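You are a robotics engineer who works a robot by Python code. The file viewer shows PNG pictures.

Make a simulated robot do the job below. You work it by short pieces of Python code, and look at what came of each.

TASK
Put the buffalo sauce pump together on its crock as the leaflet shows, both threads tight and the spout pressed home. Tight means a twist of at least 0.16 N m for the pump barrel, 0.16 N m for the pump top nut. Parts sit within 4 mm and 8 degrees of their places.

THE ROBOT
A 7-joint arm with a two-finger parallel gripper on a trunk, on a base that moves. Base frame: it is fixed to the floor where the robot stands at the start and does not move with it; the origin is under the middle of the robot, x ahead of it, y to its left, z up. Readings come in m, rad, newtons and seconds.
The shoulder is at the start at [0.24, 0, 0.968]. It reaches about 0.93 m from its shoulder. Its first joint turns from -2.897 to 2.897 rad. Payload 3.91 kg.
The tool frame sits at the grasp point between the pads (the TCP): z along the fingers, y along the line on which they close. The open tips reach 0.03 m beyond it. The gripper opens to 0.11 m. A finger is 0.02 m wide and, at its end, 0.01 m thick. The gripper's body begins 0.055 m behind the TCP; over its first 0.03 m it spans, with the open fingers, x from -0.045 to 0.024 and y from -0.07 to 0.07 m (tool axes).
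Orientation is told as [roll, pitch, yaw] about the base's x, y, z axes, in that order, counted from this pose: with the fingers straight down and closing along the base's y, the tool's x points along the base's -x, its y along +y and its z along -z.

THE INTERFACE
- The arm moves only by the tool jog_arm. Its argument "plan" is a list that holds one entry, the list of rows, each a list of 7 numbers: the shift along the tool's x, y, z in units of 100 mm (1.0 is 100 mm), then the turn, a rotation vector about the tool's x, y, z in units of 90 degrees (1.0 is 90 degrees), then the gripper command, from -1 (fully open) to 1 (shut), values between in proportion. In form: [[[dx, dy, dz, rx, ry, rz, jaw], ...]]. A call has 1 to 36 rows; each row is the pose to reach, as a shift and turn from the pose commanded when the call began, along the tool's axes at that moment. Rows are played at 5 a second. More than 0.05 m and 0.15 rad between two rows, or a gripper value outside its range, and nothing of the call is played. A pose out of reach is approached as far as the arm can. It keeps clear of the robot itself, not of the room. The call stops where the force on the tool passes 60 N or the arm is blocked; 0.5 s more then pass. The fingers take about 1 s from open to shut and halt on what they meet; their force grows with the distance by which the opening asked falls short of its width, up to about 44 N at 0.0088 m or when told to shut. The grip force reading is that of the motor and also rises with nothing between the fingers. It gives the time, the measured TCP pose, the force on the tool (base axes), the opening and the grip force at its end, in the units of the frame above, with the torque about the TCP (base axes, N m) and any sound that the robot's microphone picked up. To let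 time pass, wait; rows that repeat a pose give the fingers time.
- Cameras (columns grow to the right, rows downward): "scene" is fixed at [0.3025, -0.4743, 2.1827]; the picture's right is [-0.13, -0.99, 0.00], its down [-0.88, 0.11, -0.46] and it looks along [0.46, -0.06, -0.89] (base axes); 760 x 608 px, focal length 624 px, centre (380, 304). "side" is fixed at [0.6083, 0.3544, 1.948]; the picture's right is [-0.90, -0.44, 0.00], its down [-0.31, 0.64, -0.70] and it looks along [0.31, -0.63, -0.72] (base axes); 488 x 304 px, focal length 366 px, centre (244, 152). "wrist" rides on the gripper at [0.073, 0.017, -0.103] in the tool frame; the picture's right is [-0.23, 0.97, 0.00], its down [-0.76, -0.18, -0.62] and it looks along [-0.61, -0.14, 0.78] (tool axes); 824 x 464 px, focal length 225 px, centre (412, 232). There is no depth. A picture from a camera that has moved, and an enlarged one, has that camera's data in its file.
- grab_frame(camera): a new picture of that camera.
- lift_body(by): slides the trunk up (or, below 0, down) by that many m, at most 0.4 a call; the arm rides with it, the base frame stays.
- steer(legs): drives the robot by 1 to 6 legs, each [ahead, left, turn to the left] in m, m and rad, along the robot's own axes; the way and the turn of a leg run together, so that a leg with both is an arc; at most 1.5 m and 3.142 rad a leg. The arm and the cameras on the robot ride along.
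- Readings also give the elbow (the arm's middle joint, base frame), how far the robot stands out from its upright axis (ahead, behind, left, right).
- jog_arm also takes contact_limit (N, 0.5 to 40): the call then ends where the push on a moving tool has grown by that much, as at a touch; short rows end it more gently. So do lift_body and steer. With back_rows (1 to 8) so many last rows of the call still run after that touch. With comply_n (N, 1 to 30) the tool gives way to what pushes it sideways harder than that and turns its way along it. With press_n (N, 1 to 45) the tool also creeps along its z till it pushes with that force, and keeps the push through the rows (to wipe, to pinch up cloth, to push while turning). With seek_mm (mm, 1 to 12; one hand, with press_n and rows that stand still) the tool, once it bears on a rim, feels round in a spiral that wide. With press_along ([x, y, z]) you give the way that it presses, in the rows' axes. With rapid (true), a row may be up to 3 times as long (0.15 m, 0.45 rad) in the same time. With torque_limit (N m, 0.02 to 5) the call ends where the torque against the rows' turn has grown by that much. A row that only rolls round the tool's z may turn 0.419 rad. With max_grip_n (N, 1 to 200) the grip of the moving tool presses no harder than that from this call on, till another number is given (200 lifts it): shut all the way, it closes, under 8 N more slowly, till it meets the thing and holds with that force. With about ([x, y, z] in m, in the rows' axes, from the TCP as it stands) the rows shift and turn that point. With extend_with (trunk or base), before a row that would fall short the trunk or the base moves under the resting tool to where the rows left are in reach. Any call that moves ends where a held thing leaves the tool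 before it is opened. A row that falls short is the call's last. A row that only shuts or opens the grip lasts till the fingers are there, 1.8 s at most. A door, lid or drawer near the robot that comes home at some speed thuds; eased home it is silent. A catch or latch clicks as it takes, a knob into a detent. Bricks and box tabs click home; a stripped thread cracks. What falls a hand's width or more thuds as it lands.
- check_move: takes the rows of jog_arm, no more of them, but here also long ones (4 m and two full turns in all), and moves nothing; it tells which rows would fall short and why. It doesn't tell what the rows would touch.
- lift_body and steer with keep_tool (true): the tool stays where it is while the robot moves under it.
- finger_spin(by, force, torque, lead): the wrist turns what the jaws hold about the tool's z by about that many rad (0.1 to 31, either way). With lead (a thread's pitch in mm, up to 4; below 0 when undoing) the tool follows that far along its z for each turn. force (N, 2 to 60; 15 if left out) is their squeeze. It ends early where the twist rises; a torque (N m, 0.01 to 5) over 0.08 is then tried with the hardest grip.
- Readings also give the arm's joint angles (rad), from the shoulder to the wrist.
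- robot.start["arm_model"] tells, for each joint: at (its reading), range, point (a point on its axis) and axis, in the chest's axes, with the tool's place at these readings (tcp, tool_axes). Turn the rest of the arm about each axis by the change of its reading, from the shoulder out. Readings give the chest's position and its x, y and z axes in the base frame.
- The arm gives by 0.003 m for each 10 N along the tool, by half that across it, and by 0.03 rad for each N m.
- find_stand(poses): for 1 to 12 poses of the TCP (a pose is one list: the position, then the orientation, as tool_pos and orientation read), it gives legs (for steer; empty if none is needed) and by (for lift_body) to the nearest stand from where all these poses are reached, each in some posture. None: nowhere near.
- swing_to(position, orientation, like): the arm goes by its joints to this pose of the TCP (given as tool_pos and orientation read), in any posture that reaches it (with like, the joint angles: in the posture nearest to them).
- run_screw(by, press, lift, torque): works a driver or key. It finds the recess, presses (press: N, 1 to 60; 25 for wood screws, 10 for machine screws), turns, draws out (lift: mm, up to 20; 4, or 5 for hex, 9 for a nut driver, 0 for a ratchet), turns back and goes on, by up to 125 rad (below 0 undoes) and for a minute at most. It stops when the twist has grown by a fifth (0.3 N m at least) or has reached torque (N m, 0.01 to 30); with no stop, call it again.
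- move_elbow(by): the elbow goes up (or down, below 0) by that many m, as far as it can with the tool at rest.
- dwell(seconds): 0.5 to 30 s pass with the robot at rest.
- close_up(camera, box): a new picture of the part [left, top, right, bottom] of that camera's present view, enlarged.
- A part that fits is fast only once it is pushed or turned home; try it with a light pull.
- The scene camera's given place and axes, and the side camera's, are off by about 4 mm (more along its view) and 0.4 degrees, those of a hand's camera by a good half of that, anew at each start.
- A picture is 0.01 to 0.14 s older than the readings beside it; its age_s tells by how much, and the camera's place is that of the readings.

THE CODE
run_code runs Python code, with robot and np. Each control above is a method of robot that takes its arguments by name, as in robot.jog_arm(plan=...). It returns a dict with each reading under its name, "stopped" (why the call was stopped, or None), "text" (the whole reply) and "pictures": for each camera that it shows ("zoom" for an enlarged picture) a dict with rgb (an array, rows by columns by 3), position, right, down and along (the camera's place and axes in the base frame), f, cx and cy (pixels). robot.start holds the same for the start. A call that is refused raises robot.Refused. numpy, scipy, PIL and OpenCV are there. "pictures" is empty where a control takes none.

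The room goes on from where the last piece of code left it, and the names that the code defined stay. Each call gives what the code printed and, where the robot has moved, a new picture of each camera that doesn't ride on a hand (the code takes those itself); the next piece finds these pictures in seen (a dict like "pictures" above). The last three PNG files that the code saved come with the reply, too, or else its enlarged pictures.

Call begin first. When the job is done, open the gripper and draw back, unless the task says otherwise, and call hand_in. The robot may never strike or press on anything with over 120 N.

Request:
begin()

```text
The code runs in /workdir/runs/start0.
time: 0.0
tool_pos: [0.4989, 0.2459, 1.1476]
orientation: [0.001, -0.002, 0.001]
wrist_force: [-0.1, -0.3, -0.6]
torque: [0.01, 0.0, -0.03]
gripper_width: 0.1099
finger_force: 0.1
joint angles: [0.335, 2.133, -0.927, 1.717, -0.845, 2.011, -1.398]
elbow: [0.5269, -0.0698, 1.1792]
trunk travel left (down, up): [-0.483, 0.2]
robot x, y, heading: [-0.0001, 0.0012, 0.0]
stands out: [0.597, 0.34, 0.34, 0.34]
chest position: [0.1402, 0.0004, 0.9669]
chest axes: [[1.0, 0.0, 0.0], [0.0, 1.0, 0.0], [0.0, 0.0, 1.0]]
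at 0 s; pictures: scene, side
```

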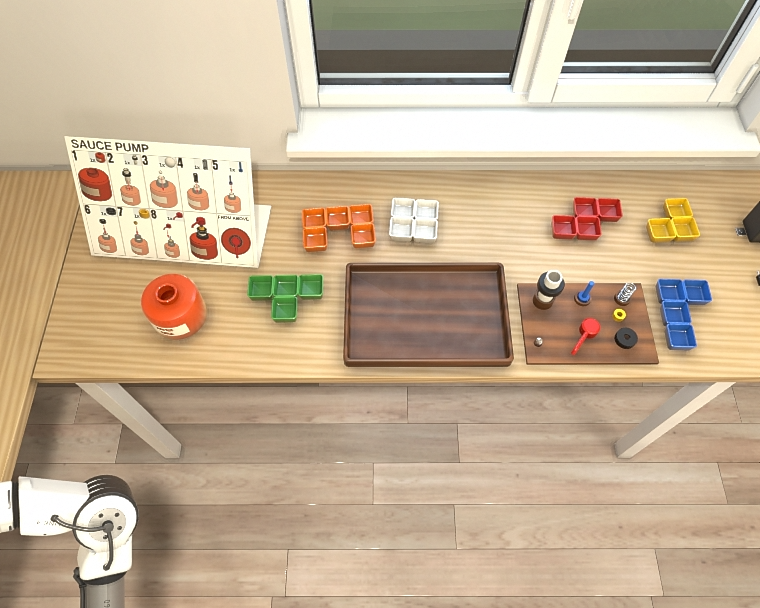

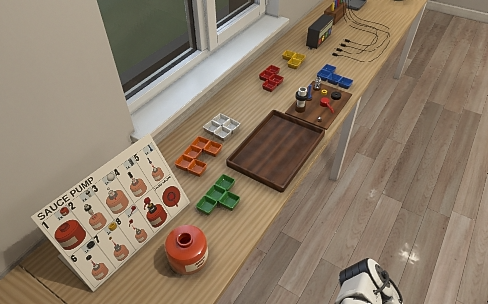

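```python
from PIL import Image
import cv2, json
def save(p,name): Image.fromarray(p['rgb']).save(name)
r=robot.close_up(camera='scene',box=[55,125,285,275]); save(r['pictures']['zoom'],'a.png'); print(r['text'])
r=robot.close_up(camera='scene',box=[510,255,670,375]); save(r['pictures']['zoom'],'b.png')
r=robot.close_up(camera='side',box=[20,125,220,300]); save(r['pictures']['zoom'],'c.png')
print({k:v for k,v in robot.start.items() if k not in('pictures','text')})
```

```text
3.30 times; it has an f, cx and cy of its own
{'stopped': None, 'time': 0.0, 'tool_pos': [0.4989, 0.2459, 1.1476], 'orientation': [0.001, -0.002, 0.001], 'wrist_force': [-0.1, -0.3, -0.6], 'torque': [0.01, 0.0, -0.03], 'gripper_width': 0.1099, 'finger_force': 0.1, 'joint angles': [0.335, 2.133, -0.927, 1.717, -0.845, 2.011, -1.398], 'elbow': [0.5269, -0.0698, 1.1792], 'trunk travel left (down, up)': [-0.483, 0.2], 'robot x, y, heading': [-0.0001, 0.0012, 0.0], 'stands out': [0.597, 0.34, 0.34, 0.34], 'chest position': [0.1402, 0.0004, 0.9669], 'chest axes': [[1.0, 0.0, 0.0], [0.0, 1.0, 0.0], [0.0, 0.0, 1.0]], 'arm_model': {'at': [0.33563, 2.13262, -0.92607, 1.71723, -0.84404, 2.00992, -1.39871], 'range': [[-2.86234, 2.86234], [-1.15192, 2.16421], [-2.56563, 2.56563], [0.03491, 2.56563], [-2.86234, 2.86234], [-2.00713, 2.00713], [-3.00197, 3.00197]], 'point': [[0.1, 0.0, 0.1], [0.1, 0.0, 0.0], [0.1863, -0.0301, 0.0575], [0.3863, -0.07, 0.2097], [0.3961, 0.0274, 0.28], [0.358, 0.2457, 0.3841], [0.358, 0.2457, 0.3141]], 'axis': [[0.0, 0.0, -1.0], [-0.3293, -0.9442, 0.0], [0.7991, -0.2787, 0.5328], [-0.6, -0.4273, 0.6764], [-0.1554, 0.8916, 0.4254], [-0.9852, -0.1717, 0.0], [0.0, 0.0002, -1.0]], 'slides': [False, False, False, False, False, False, False], 'tcp': [0.358, 0.2457, 0.1791], 'tool_axes': [[-1.0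, -0.0004, 0.0], [-0.0004, 1.0, 0.0002], [0.0, 0.0002, -1.0]]}}
at 0 s; pictures: a.png, b.png, c.png
```

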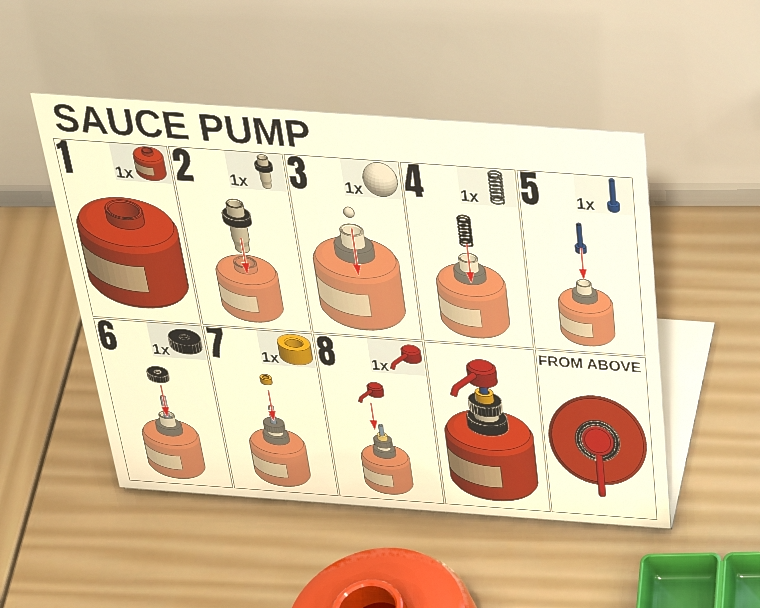

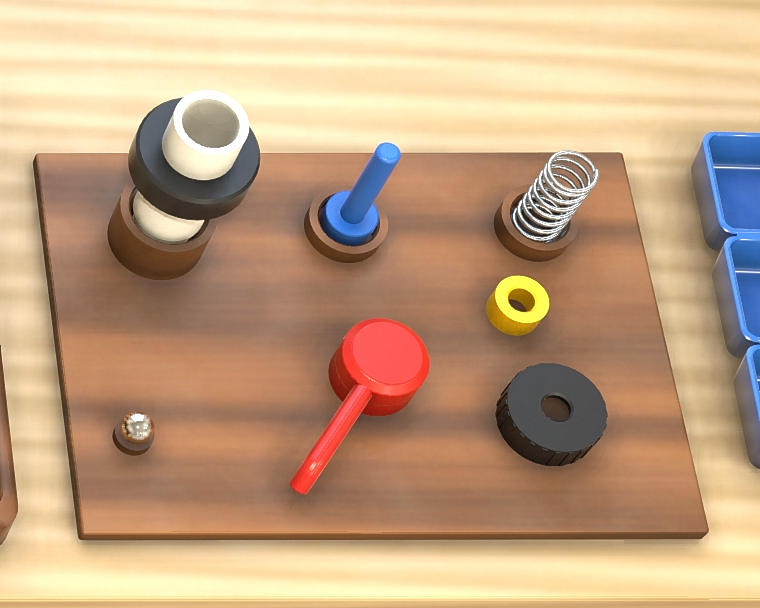

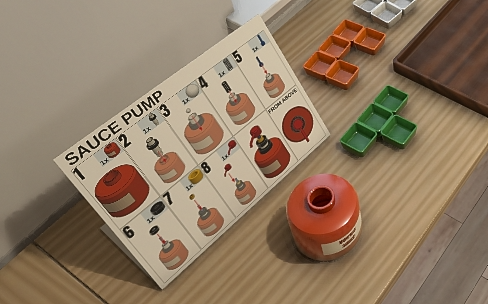

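```python
r=robot.close_up(camera='scene',box=[65,145,165,225]); save(r['pictures']['zoom'],'a.png'); print(r['text'])
r=robot.close_up(camera='scene',box=[160,150,260,230]); save(r['pictures']['zoom'],'b.png')
r=robot.close_up(camera='scene',box=[150,195,260,275]); save(r['pictures']['zoom'],'c.png')
```

```text
7.60 times; it has an f, cx and cy of its own
at 0 s; pictures: a.png, b.png, c.png
```

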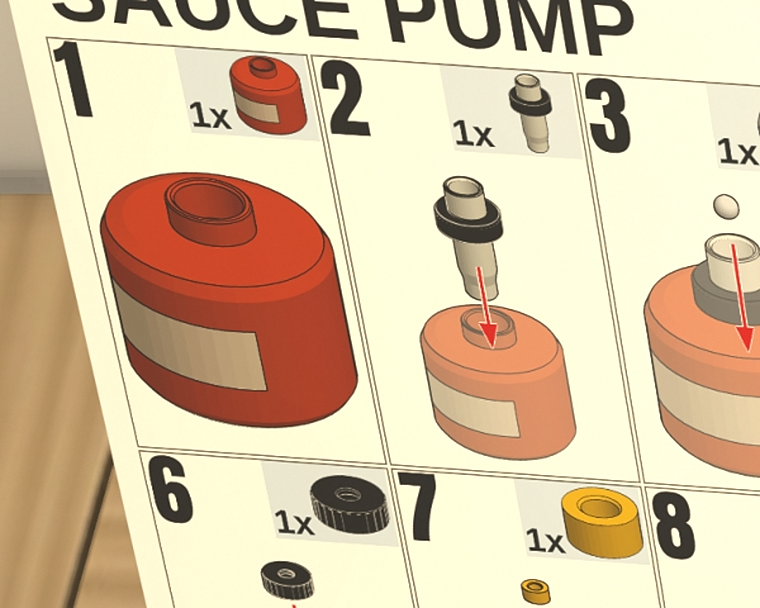

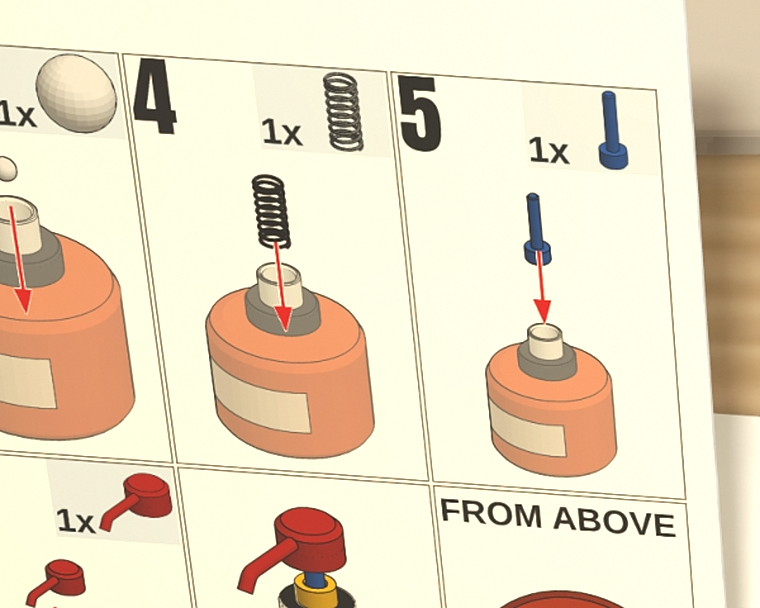

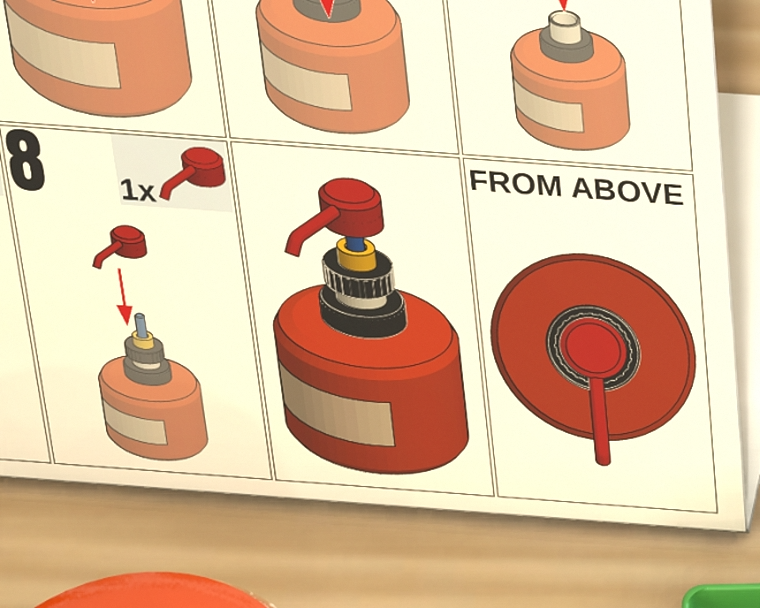

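```python
r=robot.close_up(camera='scene',box=[75,195,175,275]); save(r['pictures']['zoom'],'a.png'); print(r['text'])
r=robot.close_up(camera='scene',box=[125,265,225,345]); save(r['pictures']['zoom'],'b.png')
r=robot.grab_frame(camera='wrist'); save(r['pictures']['wrist'],'c.png'); print({k:v for k,v in r['pictures']['wrist'].items() if k!='rgb'})
for c in ('scene','side'): print({k:v for k,v in robot.start['pictures'][c].items() if k!='rgb'})
```

```text
7.60 times; it has an f, cx and cy of its own
{'position': array([0.4241, 0.2626, 1.25  ]), 'right': array([ 0.2274,  0.9738, -0.0018]), 'down': array([ 0.7619, -0.1767,  0.6231]), 'along': array([ 0.6065, -0.1431, -0.7821]), 'f': 224.7, 'cx': 412.0, 'cy': 232.0, 'age_s': 0.044}
{'position': array([ 0.3025, -0.4743,  2.1827]), 'right': array([-0.1287, -0.9917,  0.    ]), 'down': array([-0.8783,  0.114 , -0.4644]), 'along': array([ 0.4605, -0.0598, -0.8856]), 'f': 623.5, 'cx': 380.0, 'cy': 304.0, 'age_s': 0.047}
{'position': array([0.6083, 0.3544, 1.948 ]), 'right': array([-0.8988, -0.4383,  0.    ]), 'down': array([-0.3141,  0.644 , -0.6976]), 'along': array([ 0.3058, -0.627 , -0.7165]), 'f': 366.4, 'cx': 244.0, 'cy': 152.0, 'age_s': 0.044}
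at 0 s; pictures: a.png, b.png, c.png
```

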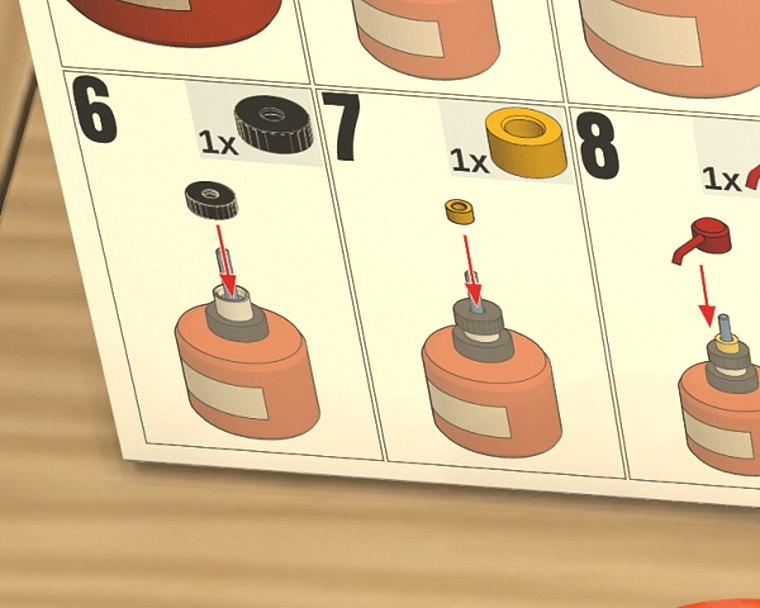

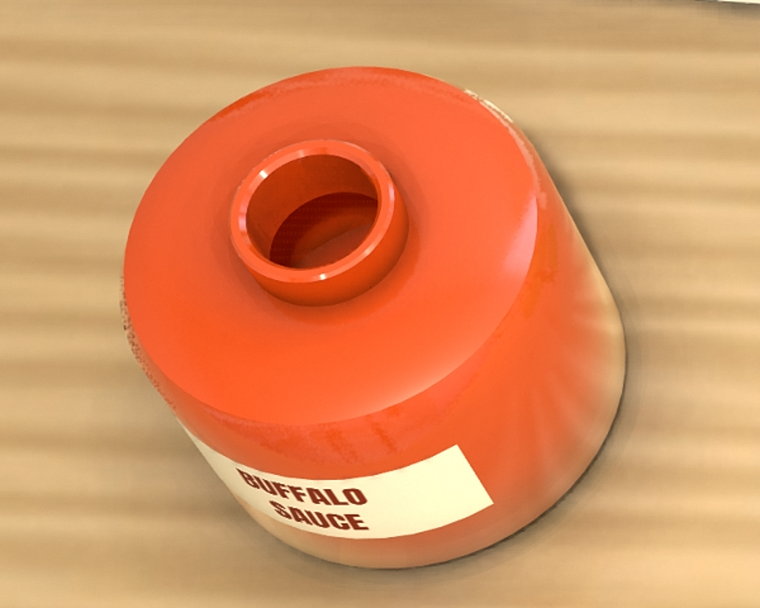

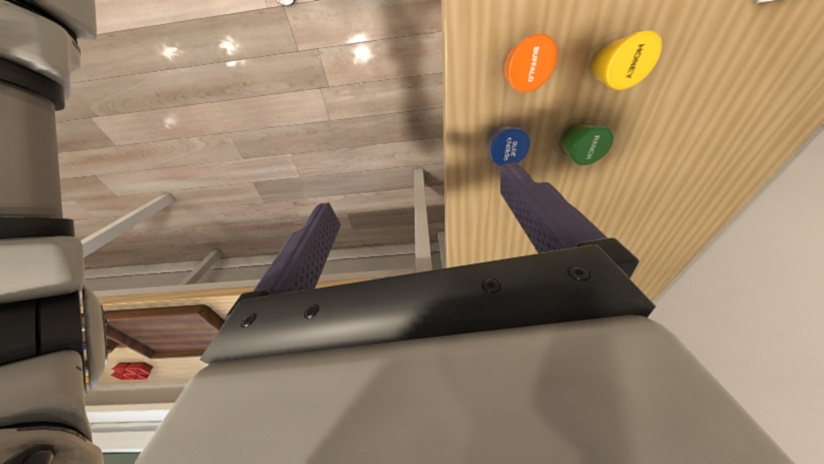

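```python
def ray(p,u,v):
    d=np.array(p['along'])+(u-p['cx'])/p['f']*np.array(p['right'])+(v-p['cy'])/p['f']*np.array(p['down'])
    return np.array(p['position'],float), d/np.linalg.norm(d)
def tri(*obs):
    A=np.zeros((3,3));b=np.zeros(3);R=[]
    for p,u,v in obs:
        o,d=ray(p,u,v);M=np.eye(3)-np.outer(d,d);A+=M;b+=M@o;R.append((o,M))
    x=np.linalg.solve(A,b)
    return x,[round(float(np.linalg.norm(M@(x-o))),4) for o,M in R]
def onz(p,u,v,z):
    o,d=ray(p,u,v);return o+d*(z-o[2])/d[2]
def proj(p,X):
    d=np.array(X)-p['position'];z=d@p['along']
    return np.array([p['cx']+p['f']*(d@p['right'])/z,p['cy']+p['f']*(d@p['down'])/z])
np.set_printoptions(precision=4,suppress=True)
S=robot.start['pictures']['scene'];D=robot.start['pictures']['side']
zc=robot.close_up(camera='scene',box=[125,265,225,345])['pictures']['zoom']
zd=robot.close_up(camera='side',box=[150,215,230,285])['pictures']['zoom'];save(zd,'a.png')
zp=robot.close_up(camera='side',box=[280,65,360,135])['pictures']['zoom'];save(zp,'b.png')
zs=robot.close_up(camera='scene',box=[510,255,670,375])['pictures']['zoom']
print(zd['rgb'].shape, zd['f'])
print(tri((S,166,293),(D,185,239)))
print(tri((S,517,283),(D,311,84)),tri((S,527,364),(D,328,129)),tri((S,657,363),(D,352,94)))
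```

```text
(304, 488, 3) 1591.2
(array([ 1.0215, -0.0905,  0.9736]), [0.0019, 0.0019])
(array([ 0.8859, -0.8265,  1.1037]), [0.0095, 0.0095]) (array([ 0.7956, -0.8752,  0.8682]), [0.0046, 0.0046]) (array([ 0.763 , -1.17  ,  0.8674]), [0.0072, 0.0072])
at 0 s; pictures: a.png, b.png
```

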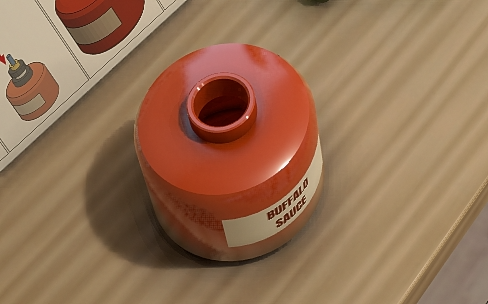

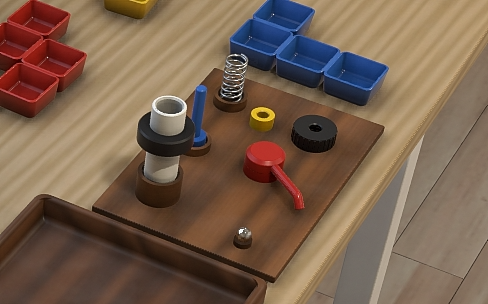

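```python
print('crock neck',tri((zc,313,211),(zd,220,102)))
P={'barrel top':((210,121),(169,105)),'plunger top':((388,152),(201,88)),'spring top':((574,173),(236,60)),'collar top':((521,299),(263,114)),'nut top':((556,407),(315,127)),'spout top':((385,355),(265,152)),'ball':((137,425),(243,233)),'spout tip':((300,487),(300,205)),
'board FL':((79,534),(275,277)),'board FR':((708,530),(384,126)),'board BL':((36,155),(93,205)),'board BR':((622,153),(215,68))}
for k,(a,b) in P.items(): print(k,tri((zs,*a),(zp,*b)))
for uv in [(36,378),(400,378),(755,378),(90,170),(700,170),(60,270),(0,490)]: print(uv,onz(S,*uv,0.85))
```

```text
crock neck (array([ 1.0229, -0.091 ,  0.9737]), [0.0028, 0.0028])
barrel top (array([ 0.9527, -0.9517,  0.9795]), [0.0052, 0.0052])
plunger top (array([ 0.9459, -1.048 ,  0.9406]), [0.0055, 0.0055])
spring top (array([ 0.9346, -1.1452,  0.9191]), [0.0062, 0.0062])
collar top (array([ 0.8886, -1.1181,  0.8785]), [0.0058, 0.0058])
nut top (array([ 0.8286, -1.1155,  0.8818]), [0.0061, 0.0061])
spout top (array([ 0.863 , -1.038 ,  0.8896]), [0.0061, 0.0061])
ball (array([ 0.8461, -0.9131,  0.8785]), [0.0055, 0.0055])
spout tip (array([ 0.8056, -0.9831,  0.8775]), [0.0064, 0.0064])
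board FL (array([ 0.7986, -0.8753,  0.8673]), [0.0056, 0.0056])
board FR (array([ 0.7635, -1.1765,  0.8637]), [0.006, 0.006])
board BL (array([ 1.0065, -0.9037,  0.8644]), [0.0054, 0.0054])
board BR (array([ 0.9709, -1.2037,  0.8613]), [0.0058, 0.0058])
(36, 378) [0.9078 0.2353 0.85  ]
(400, 378) [ 0.8014 -0.5849  0.85  ]
(755, 378) [ 0.6975 -1.3848  0.85  ]
(90, 170) [1.5052 0.165  0.85  ]
(700, 170) [ 1.2916 -1.4805  0.85  ]
(60, 270) [1.1924 0.2119 0.85  ]
(0, 490) [0.6629 0.2786 0.85  ]
at 0 s; pictures: none, as the robot has not moved
```

```python
from scipy.spatial.transform import Rotation as Rot
R0=np.diag([-1.,1,-1])
def Rof(o): return Rot.from_euler('xyz',o).as_matrix()@R0
last=dict(robot.start)
def upd(r):
    global last
    if 'tool_pos' in r: last=r
    return r
def show(r=None,keys=('time','tool_pos','orientation','wrist_force','torque','gripper_width','finger_force','stopped')):
    r=r or last
    print({k:r.get(k) for k in keys})
def jaw_of(w): return float(np.clip(1-w/0.055,-1,1))
JAW=-1.0
def rows_to(pos,ori,jaw,step=0.03,rstep=0.12,hold=0,p0=None,o0=None):
    p0=np.array(last['tool_pos'] if p0 is None else p0);Ra=Rof(last['orientation'] if o0 is None else o0)
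    d=Ra.T@(np.array(pos)-p0)
    rv=Rot.from_matrix(Ra.T@Rof(ori)).as_rotvec() if ori is not None else np.zeros(3)
    n=int(max(1,np.ceil(np.linalg.norm(d)/step),np.ceil(np.linalg.norm(rv)/rstep)))
    rows=[list(map(float,np.r_[d*10*i/n,rv/(np.pi/2)*i/n,jaw])) for i in range(1,n+1)]
    return rows+[rows[-1]]*hold
yaw0=-0.129
poses=[[1.023,-0.091,z,0,0,yaw0] for z in (0.98,1.2)]+[[0.93,-1.145,z,0,0,yaw0] for z in (0.88,1.1)]+[[0.846,-0.913,0.87,0,0,yaw0]]
r=robot.find_stand(poses=poses);print(r['text'])
W=robot.grab_frame(camera='wrist')
print(W.keys())
W=W['pictures']['wrist']
print(onz(W,444,100,0.855),onz(W,444,10,0.855),onz(W,445,260,0.855))
```

```text
legs: [[0.6, -0.6, 0.0]]
by: 0.1
dict_keys(['stopped', 'text', 'taken', 'pictures'])
[0.4899 0.2968 0.855 ] [0.3919 0.3107 0.855 ] [0.836  0.2502 0.855 ]
at 0 s; pictures: scene, side
```

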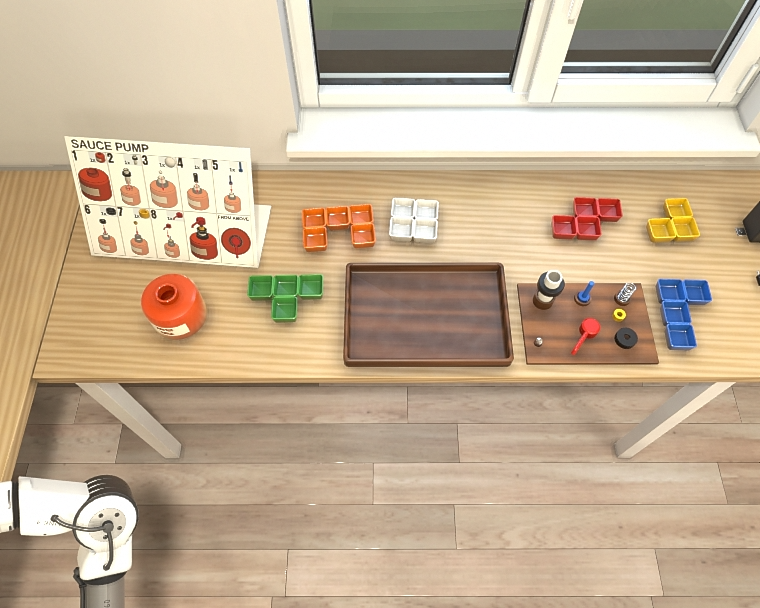

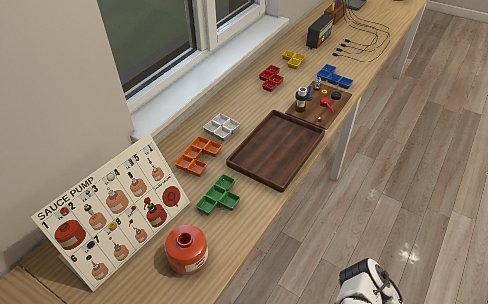

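```python
r=upd(robot.lift_body(by=0.12));show()
r=upd(robot.steer(legs=[[0.0,-0.25,0.0],[0.0,0.0,-0.129],[0.465,-0.22,0.0]]));print(r['text'])
```

```text
{'time': 2.0, 'tool_pos': [0.4981, 0.2459, 1.2665], 'orientation': [0.001, -0.002, 0.001], 'wrist_force': [-0.1, 0.0, -0.7], 'torque': [0.01, 0.0, 0.03], 'gripper_width': 0.1099, 'finger_force': 0.0, 'stopped': None}
time: 8.1
tool_pos: [0.9541, -0.3443, 1.2666]
orientation: [0.001, 0.001, -0.122]
wrist_force: [1.0, -0.4, -0.2]
torque: [0.01, 0.01, 0.07]
gripper_width: 0.1099
finger_force: 0.0
joint angles: [0.335, 2.133, -0.925, 1.717, -0.845, 2.011, -1.398]
elbow: [0.9416, -0.6607, 1.2967]
trunk travel left (down, up): [-0.603, 0.08]
robot x, y, heading: [0.4276, -0.5285, -0.124]
stands out: [0.597, 0.34, 0.34, 0.34]
chest position: [0.5683, -0.5431, 1.0876]
chest axes: [[0.9926, -0.1214, -0.0003], [0.1214, 0.9926, 0.0], [0.0003, -0.0001, 1.0]]
at 8 s; pictures: scene, side
```

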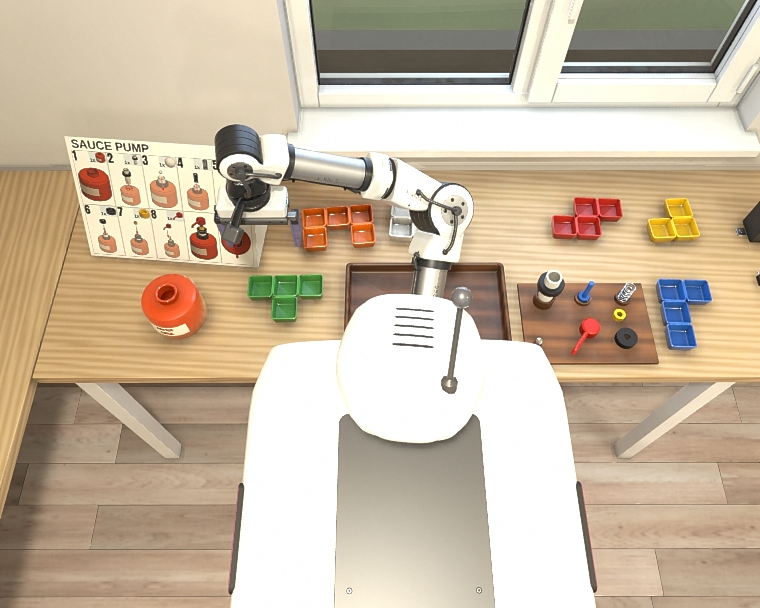

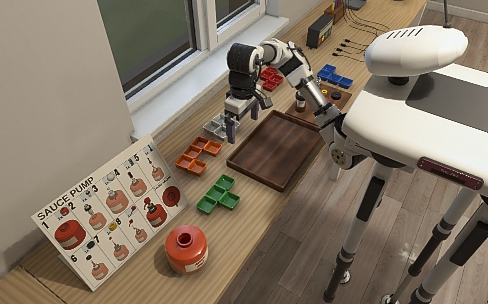

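```python
def jog(rows,**kw):
    r=upd(robot.jog_arm(plan=[rows],**kw)); return r
def go(pos,yaw=None,jaw=None,step=0.03,rstep=0.12,hold=0,ori=None,fix=0,**kw):
    global JAW
    if jaw is not None: JAW=jaw
    if ori is None: ori=[0,0,last['orientation'][2] if yaw is None else yaw]
    rows=rows_to(pos,ori,JAW,step,rstep,hold)
    while len(rows)>36:
        r=jog(rows[:36],**kw)
        if r['stopped']: print('STOP',r['stopped']);return r
        rows=rows_to(pos,ori,JAW,step,rstep,hold)
    r=jog(rows,**kw)
    if r['stopped']: print('STOP',r['stopped']);return r
    for i in range(fix):
        e=np.linalg.norm(np.array(pos)-r['tool_pos']); ea=Rot.from_matrix(Rof(r['orientation']).T@Rof(ori)).magnitude()
        if e<0.0003 and ea<0.003: break
        r=jog(rows_to(pos,ori,JAW,step,rstep,1),**kw)
    return r
def wpic(name=None):
    p=robot.grab_frame(camera='wrist')['pictures']['wrist']
    p['tp']=np.array(last['tool_pos']);p['to']=np.array(last['orientation'])
    if name: save(p,name)
    return p
def zoom_at(X,half=60,name=None,cam='wrist',base=None):
    p=base or robot.grab_frame(camera=cam)['pictures'][cam]
    u,v=proj(p,X);H,Wd=p['rgb'].shape[:2]
    hv=half*H/Wd
    u=np.clip(u,half,Wd-half);v=np.clip(v,hv,H-hv)
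    z=robot.close_up(camera=cam,box=[int(round(u-half)),int(round(v-hv)),int(round(u+half)),int(round(v+hv))])['pictures']['zoom']
    z['tp']=np.array(last['tool_pos']);z['to']=np.array(last['orientation'])
    if name: save(z,name)
    return z
CR=np.array([1.023,-0.091,0.974])
rows=rows_to([1.023,-0.091,1.07],[0,0,-0.125],-1)
print(robot.check_move(plan=[rows])['text'])
r=go([1.023,-0.091,1.15],yaw=-0.125);print(r['text'])
r=go([1.023,-0.091,1.05],yaw=-0.125,fix=2);print(r['text'])
w=wpic('a.png');z=zoom_at(CR,70,'b.png')
```

```text
every row is in reach
time: 10.5
tool_pos: [1.0232, -0.0911, 1.151]
orientation: [-0.001, 0.003, -0.12]
wrist_force: [-0.2, 0.2, 0.7]
torque: [0.02, 0.01, 0.02]
gripper_width: 0.1099
finger_force: 0.0
joint angles: [-0.408, 2.026, -1.473, 1.141, -1.183, 1.84, -1.518]
elbow: [0.9653, -0.4309, 1.2479]
joints allow a turn about the tool's z of: [4.538, -1.396]
trunk travel left (down, up): [-0.603, 0.08]
robot x, y, heading: [0.4278, -0.5287, -0.124]
stands out: [0.607, 0.34, 0.575, 0.34]
chest position: [0.5684, -0.5433, 1.0877]
chest axes: [[0.9926, -0.1214, 0.0], [0.1214, 0.9926, 0.0002], [-0.0001, -0.0002, 1.0]]
time: 12.7
tool_pos: [1.0228, -0.0913, 1.049]
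orientation: [-0.002, -0.002, -0.123]
wrist_force: [0.0, 0.3, -0.8]
torque: [0.01, -0.02, 0.01]
gripper_width: 0.1099
finger_force: 0.0
joint angles: [-0.339, 1.915, -1.552, 1.339, -1.241, 1.667, -1.445]
elbow: [0.9916, -0.447, 1.208]
joints allow a turn about the tool's z of: [4.538, -1.571]
trunk travel left (down, up): [-0.603, 0.08]
robot x, y, heading: [0.4278, -0.5287, -0.124]
stands out: [0.622, 0.34, 0.574, 0.34]
chest position: [0.5685, -0.5433, 1.0871]
chest axes: [[0.9926, -0.1214, -0.0001], [0.1214, 0.9926, 0.0001], [0.0001, -0.0001, 1.0]]
at 13 s; pictures: scene, side, a.png, b.png
```

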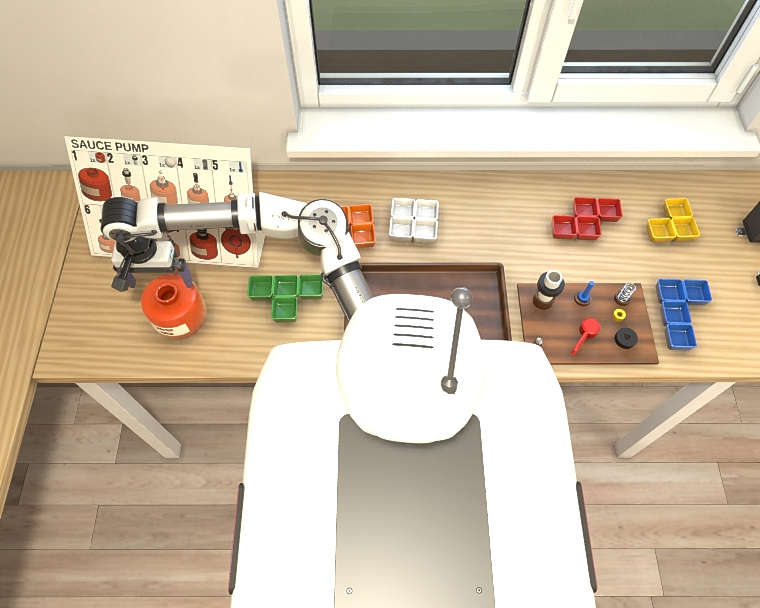

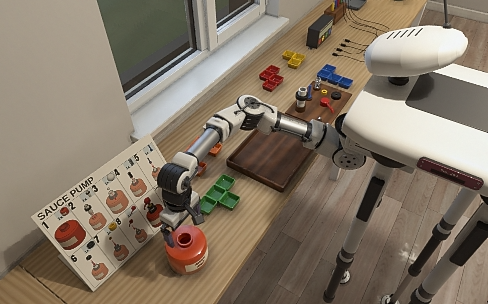

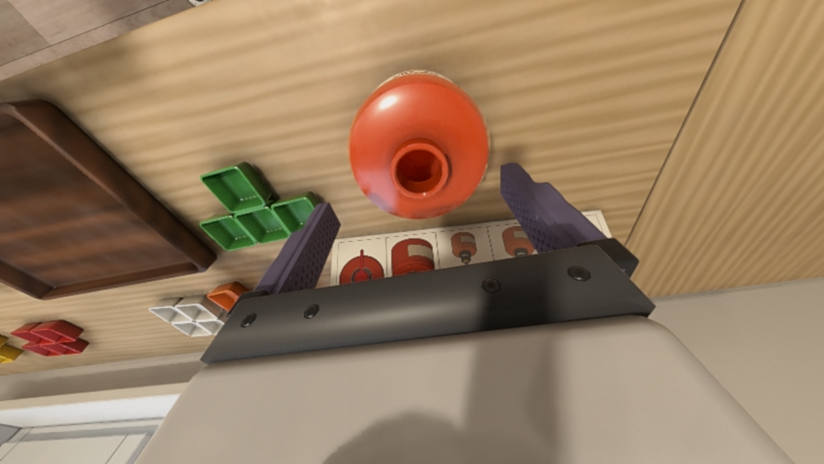

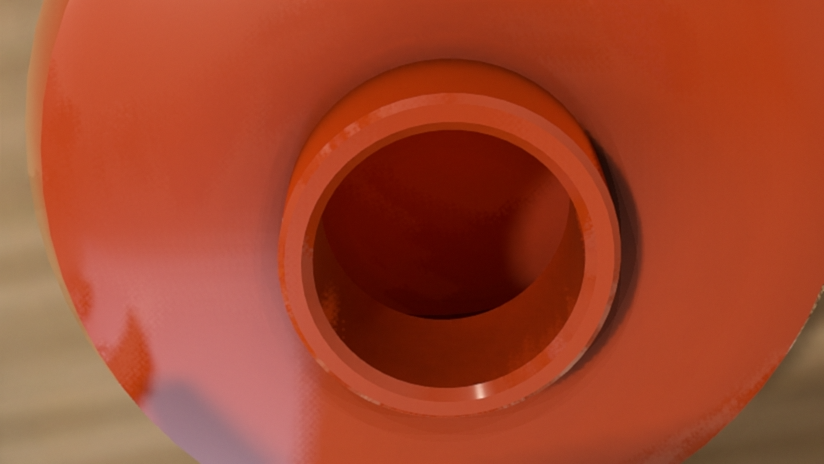

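```python
VC=[z]
for yw,zz in [(-1.2,1.03),(-2.2,1.03),(-3.25,1.03),(-3.25,1.10),(-1.7,1.10),(-0.125,1.10),(0.9,1.03),(-0.125,1.015)]:
    r=go([1.023,-0.091,zz],yaw=yw,rstep=0.14,hold=2)
    robot.dwell(seconds=0.5); r=upd(robot.dwell(seconds=0.5))
    VC.append(zoom_at(CR,70)); print(r['tool_pos'],r['orientation'],r['joint angles'])
def mosaic(L,cols,name,scale=1.0):
    ims=[cv2.resize(x['rgb'] if isinstance(x,dict) else x,None,fx=scale,fy=scale,interpolation=cv2.INTER_AREA) for x in L]
    h=max(i.shape[0] for i in ims);w=max(i.shape[1] for i in ims)
    rws=-(-len(ims)//cols);M=np.zeros((rws*h,cols*w,3),np.uint8)
    for k,i in enumerate(ims): M[k//cols*h:k//cols*h+i.shape[0],k%cols*w:k%cols*w+i.shape[1]]=i
    Image.fromarray(M).save(name)
mosaic(VC,3,'a.png',0.6)
```

```text
[1.0231, -0.0929, 1.0297] [-0.001, 0.004, -1.203] [-0.33, 1.927, -1.613, 1.365, -1.211, 1.599, -0.368]
[1.0231, -0.0889, 1.0298] [-0.001, 0.006, -2.2] [-0.339, 1.946, -1.644, 1.358, -1.19, 1.578, 0.621]
[1.0226, -0.0912, 1.0306] [0.001, -0.003, 3.035] [-0.335, 1.932, -1.625, 1.361, -1.204, 1.597, 1.676]
[1.0241, -0.0902, 1.1001] [0.001, -0.003, 3.035] [-0.368, 2.014, -1.574, 1.246, -1.145, 1.707, 1.627]
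[1.0232, -0.0911, 1.0988] [0.003, 0.0, -1.705] [-0.367, 1.92, -1.443, 1.262, -1.272, 1.789, 0.127]
[1.0232, -0.0919, 1.1006] [-0.002, -0.005, -0.124] [-0.38, 1.855, -1.353, 1.26, -1.361, 1.861, -1.436]
[1.0221, -0.0913, 1.0307] [0.001, 0.002, 0.901] [-0.344, 1.773, -1.424, 1.361, -1.398, 1.756, -2.429]
[1.0232, -0.0897, 1.0145] [-0.001, 0.001, -0.124] [-0.337, 1.794, -1.491, 1.37, -1.363, 1.695, -1.41]
at 38 s; pictures: scene, side, a.png
```

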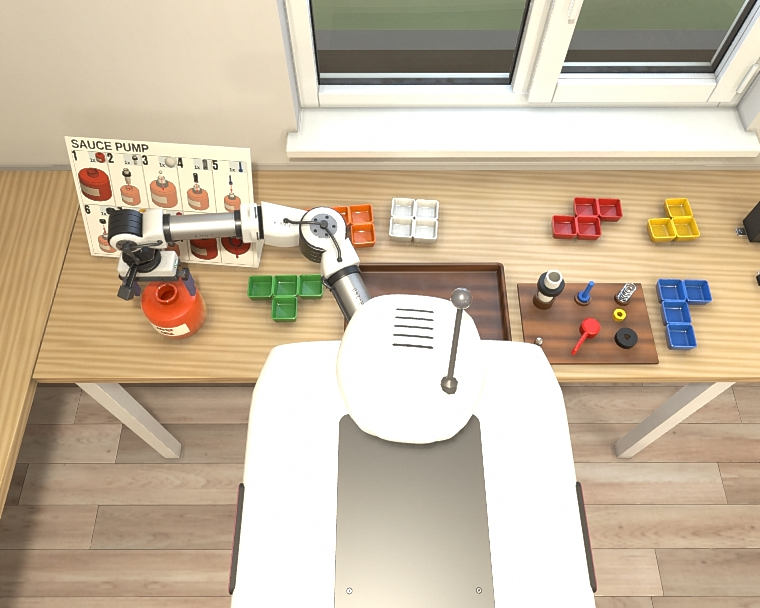

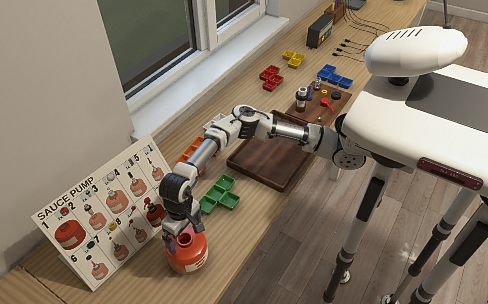

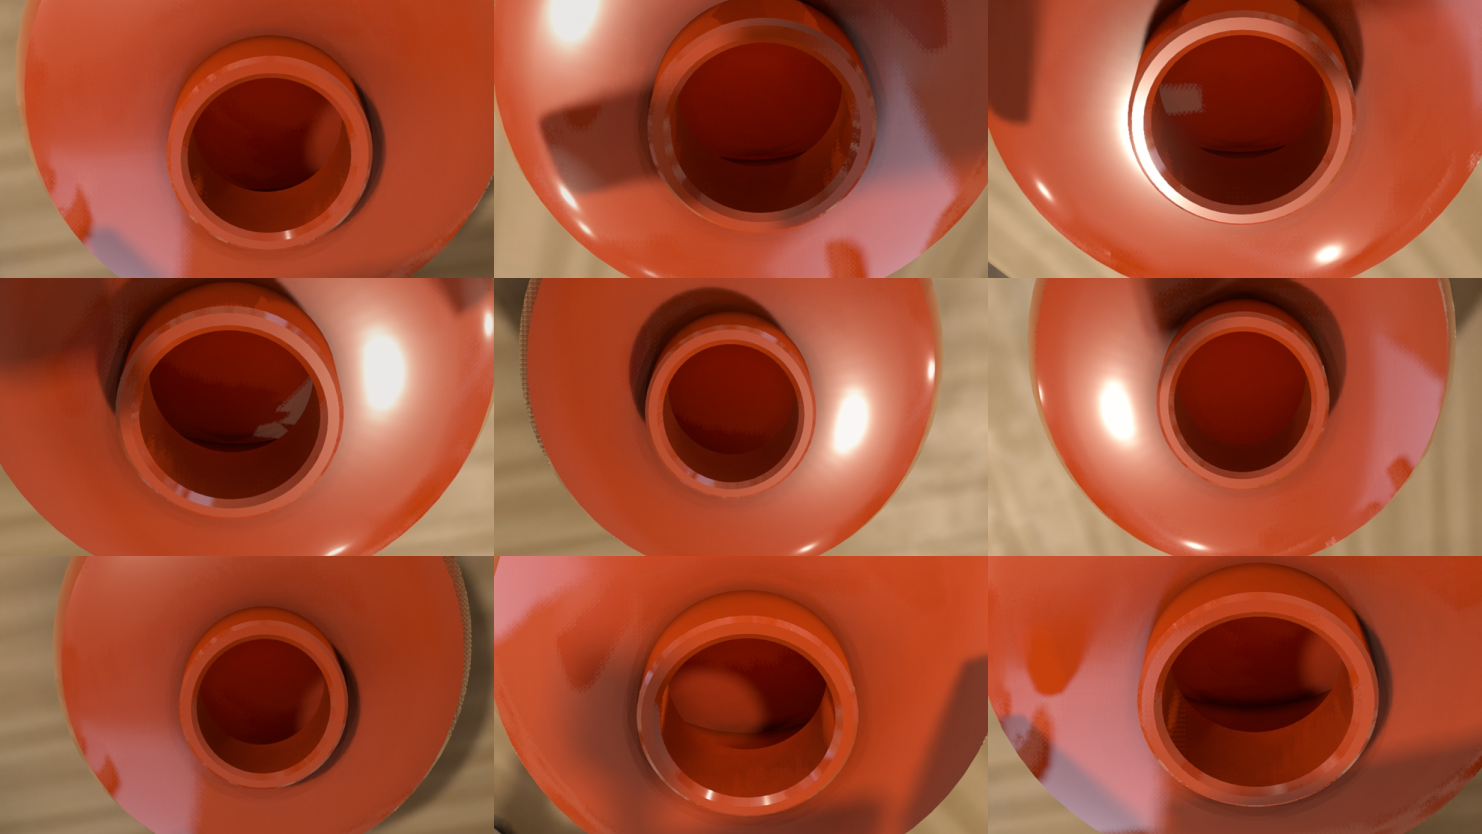

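```python
from scipy.optimize import least_squares
from scipy.ndimage import map_coordinates, gaussian_filter
print({k:v for k,v in VC[0].items() if k!='rgb'})
def radial_edges(img,c,r0,r1,chan,sign=1,n=90,first=False,thr=0.5):
    g=gaussian_filter(chan(img.astype(float)),1.0);pts=[]
    rs=np.arange(r0,r1,0.25)
    for a in np.linspace(0,2*np.pi,n,endpoint=False):
        xs=c[0]+rs*np.cos(a);ys=c[1]+rs*np.sin(a)
        if xs.min()<0 or ys.min()<0 or xs.max()>g.shape[1]-1 or ys.max()>g.shape[0]-1: 
            ok=(xs>=0)&(ys>=0)&(xs<=g.shape[1]-1)&(ys<=g.shape[0]-1);xs=xs[ok];ys=ys[ok]
            if len(xs)<8: continue
        v=map_coordinates(g,[ys,xs],order=1);d=sign*np.gradient(v)
        i=int(np.argmax(d))
        if first:
            j=int(np.argmax(d>thr*d[i]))
            while j+1<len(d) and d[j+1]>=d[j]: j+=1
            i=j
        pts.append((xs[i]+0.5,ys[i]+0.5))
    return np.array(pts)
def ransac_ell(pts,tol=1.2,it=400):
    rng=np.random.default_rng(0);best=None
    def dist(e,P):
        (cx,cy),(a,b),t=e;t=np.radians(t);q=(P-[cx,cy])@np.array([[np.cos(t),-np.sin(t)],[np.sin(t),np.cos(t)]])
        rr=np.sqrt((q[:,0]/(a/2))**2+(q[:,1]/(b/2))**2);return np.abs(rr-1)*np.linalg.norm(q,axis=1)/np.maximum(rr,1e-6)
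    for _ in range(it):
        try:e=cv2.fitEllipse(pts[rng.choice(len(pts),6,replace=False)].astype(np.float32))
        except: continue
        if min(e[1])<3: continue
        m=dist(e,pts)<tol
        if best is None or m.sum()>best.sum(): best=m
    for _ in range(3):
        e=cv2.fitEllipse(pts[best].astype(np.float32));best=dist(e,pts)<tol
    return pts[best],e
cs=[(449,258),(445,215),(420,205),(392,228),(392,225),(415,205),(440,258),(425,272),(445,245)]
rad=[135,148,148,148,110,110,110,140,155]
EC=[];vis=[]
for p,c,rr in zip(VC,cs,rad):
    pts=radial_edges(p['rgb'],c,rr-22,rr+18,lambda I:np.log(I[...,1]+10),first=True,thr=0.45)
    q,e=ransac_ell(pts);EC.append(q);print(len(q),e)
    im=p['rgb'].copy()
    for x in q: cv2.circle(im,(int(x[0]),int(x[1])),2,(0,255,0),-1)
    vis.append(im)
mosaic(vis,3,'a.png',0.6)
```

```text
{'position': array([ 0.9525, -0.0666,  1.1535]), 'right': array([0.3436, 0.9391, 0.0015]), 'down': array([ 0.7326, -0.269 ,  0.6253]), 'along': array([ 0.5876, -0.2138, -0.7804]), 'f': 1322.5, 'cx': 406.1, 'cy': 614.6, 'age_s': 0.037, 'tp': array([ 1.0228, -0.0913,  1.049 ]), 'to': array([-0.002, -0.002, -0.123])}
85 ((448.927734375, 258.892822265625), (257.3731689453125, 272.51812744140625), 79.87339782714844)
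75 ((446.58624267578125, 212.7484588623047), (283.03509521484375, 303.15069580078125), 82.21949005126953)
79 ((423.4078063964844, 200.14035034179688), (283.35198974609375, 303.01416015625), 86.77984619140625)
83 ((382.917724609375, 227.89747619628906), (280.8761901855469, 301.8271179199219), 94.62409973144531)
80 ((394.69207763671875, 225.3360595703125), (225.9146728515625, 229.9747314453125), 168.56549072265625)
81 ((424.56060791015625, 206.242919921875), (228.46426391601562, 234.02090454101562), 11.339759826660156)
87 ((439.3428649902344, 250.3477325439453), (221.4268341064453, 225.2952880859375), 37.216304779052734)
77 ((422.5576171875, 269.8542785644531), (264.92669677734375, 292.6988220214844), 89.41093444824219)
84 ((449.8681945800781, 242.8022003173828), (283.2249755859375, 319.5582580566406), 86.07221984863281)
at 38 s; pictures: a.png
```

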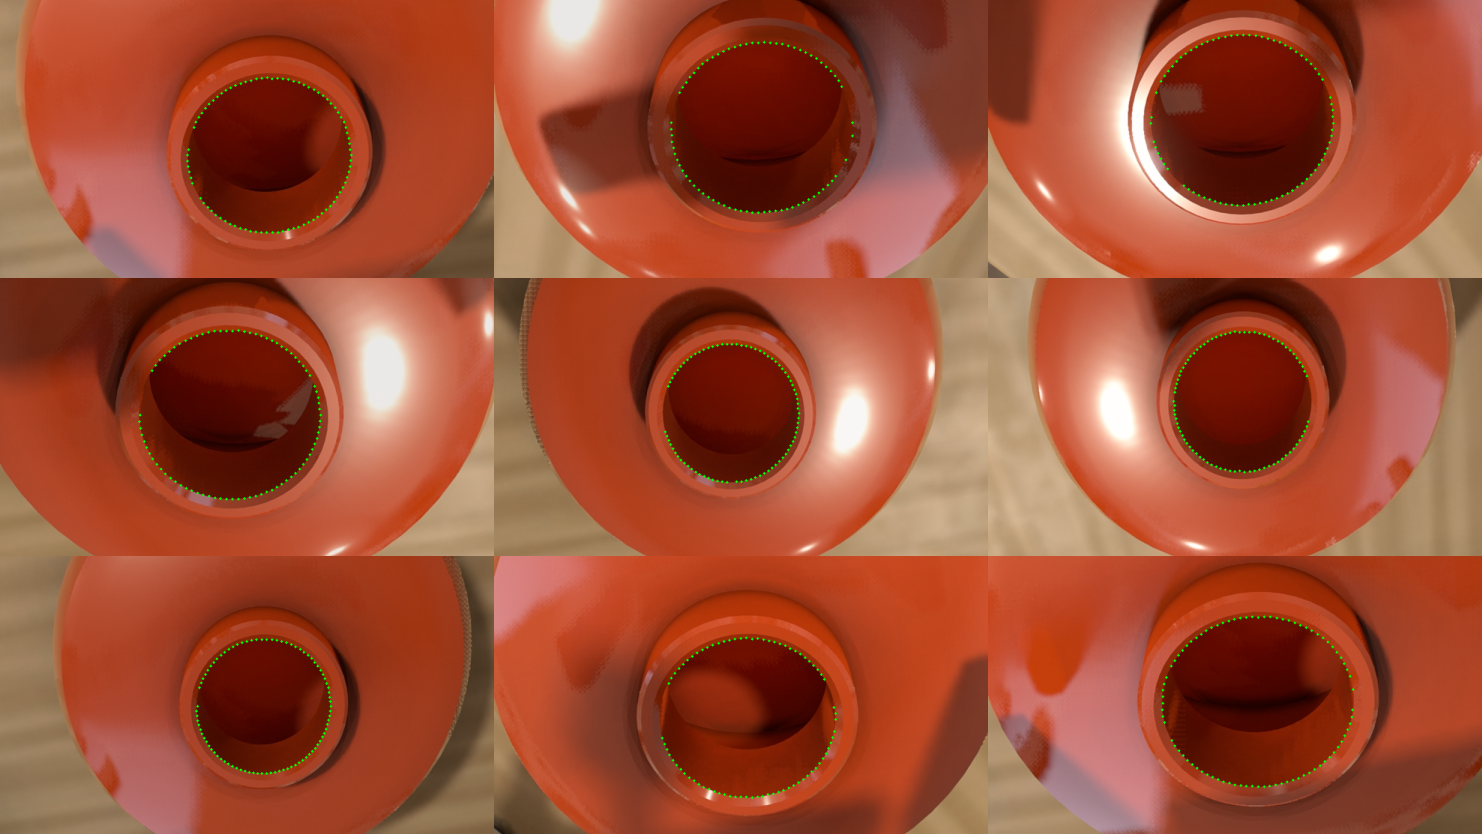

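```python
CAL=np.zeros(6)
def corr(p,cal=None):
    cal=CAL if cal is None else cal
    M=np.c_[p['right'],p['down'],p['along']]
    U,_,Vt=np.linalg.svd(M);M=U@Vt
    q=dict(p);q['position']=np.array(p['position'])+M@cal[:3]
    M2=M@Rot.from_rotvec(cal[3:6]).as_matrix()
    q['right'],q['down'],q['along']=M2.T
    return q
def bp(p,pts,z):
    pts=np.atleast_2d(pts)
    d=p['along'][None]+((pts[:,0]-p['cx'])/p['f'])[:,None]*p['right']+((pts[:,1]-p['cy'])/p['f'])[:,None]*p['down']
    return p['position']+d*((z-p['position'][2])/d[:,2])[:,None]
def circ_res(p,pts,c,cal):
    X=bp(corr(p,cal),pts,c[2]);return np.linalg.norm(X[:,:2]-c[:2],axis=1)-c[3]
def f(x):
    return np.r_[np.concatenate([circ_res(p,q,x[6:],x[:6])/np.sqrt(len(q)/3) for p,q in zip(VC,EC)])/0.0003,x[:3]/0.002,x[3:6]/0.004]
s=least_squares(f,np.r_[np.zeros(6),CR,0.019]);print(s.x, np.sqrt(np.diag(np.linalg.inv(s.jac.T@s.jac))))
for p,q in zip(VC,EC):
    t=least_squares(lambda c:circ_res(p,q,np.r_[c[:2],s.x[8],c[2]],s.x[:6]),np.r_[CR[:2],0.019]);print((t.x-s.x[[6,7,9]])*1000, t.fun.std()*1000)
CAL=s.x[:6].copy()
for p in VC:
    R=Rof(p['to']);print(R.T@(p['position']-p['tp']),R.T@p['along'],R.T@p['right'])
```

```text
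[-0.001  -0.0003 -0.0014  0.0008  0.0006  0.0009  1.0262 -0.0876  0.9764
  0.0192] [0.0005 0.0015 0.0017 0.0029 0.0029 0.0034 0.0001 0.0001 0.0024 0.0002]
[ 1.3711 -0.5594  0.1033] 0.04500300575095996
[-0.3278  0.4956 -0.1309] 0.03345075882537996
[ 0.5431 -0.4801  0.0048] 0.0290086806952752
[-0.5205  0.2229  0.0116] 0.035470689171702936
[-0.0546 -0.7166 -0.1099] 0.033745931046043225
[-0.2144  0.7293 -0.0807] 0.0457910032263067
[-0.0125 -0.3887 -0.1261] 0.038937948089099624
[0.1145 0.3428 0.0646] 0.037378763200717736
[-1.0331 -0.0375 -0.0041] 0.034339262193844824
[ 0.0726  0.0157 -0.1047] [-0.6078 -0.1385  0.7819] [-0.2258  0.9742 -0.003 ]
[ 0.0745  0.0167 -0.1017] [-0.6059 -0.1405  0.783 ] [-0.2258  0.9742  0.0002]
[ 0.0729  0.0178 -0.1026] [-0.6071 -0.1434  0.7815] [-0.2291  0.9734  0.0007]
[ 0.0722  0.0165 -0.1024] [-0.6055 -0.1401  0.7835] [-0.2259  0.9742 -0.0005]
[ 0.0716  0.0178 -0.1031] [-0.6061 -0.1411  0.7827] [-0.2263  0.974   0.0004]
[ 0.0727  0.016  -0.1038] [-0.6049 -0.1445  0.7832] [-0.2295  0.9734  0.0023]
[ 0.0743  0.0161 -0.1027] [-0.6077 -0.1414  0.7815] [-0.2269  0.9739 -0.0002]
[ 0.0732  0.0178 -0.1024] [-0.6073 -0.142   0.7815] [-0.2278  0.9738  0.    ]
[ 0.0744  0.0166 -0.1023] [-0.6048 -0.1431  0.7833] [-0.2271  0.9739  0.0024]
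at 38 s; pictures: none, as the robot has not moved
```

```python
CR=np.array([1.0262,-0.0876,0.977])
r=go([1.023,-0.091,1.13],yaw=-0.125)
rows=rows_to([0.93,-0.96,1.13],[0,0,-0.125],-1,step=0.04)
print(len(rows),robot.check_move(plan=[rows])['text'])
for yw in (-0.8,-1.7):
    rows=rows_to([0.93,-0.96,1.13],[0,0,yw],-1,step=0.04)
    print(len(rows),robot.check_move(plan=[rows])['text'])
```

```text
22 would fall short: row 22 (row 22: joint 6, 7 at its end (1 is at the shoulder); short by 0.022 m and 0.0 rad; another posture of the arm reaches the last pose; with extend_with the robot looks for a place from which the rows are in reach)
22 every row is in reach
22 every row is in reach
at 40 s; pictures: scene, side
```

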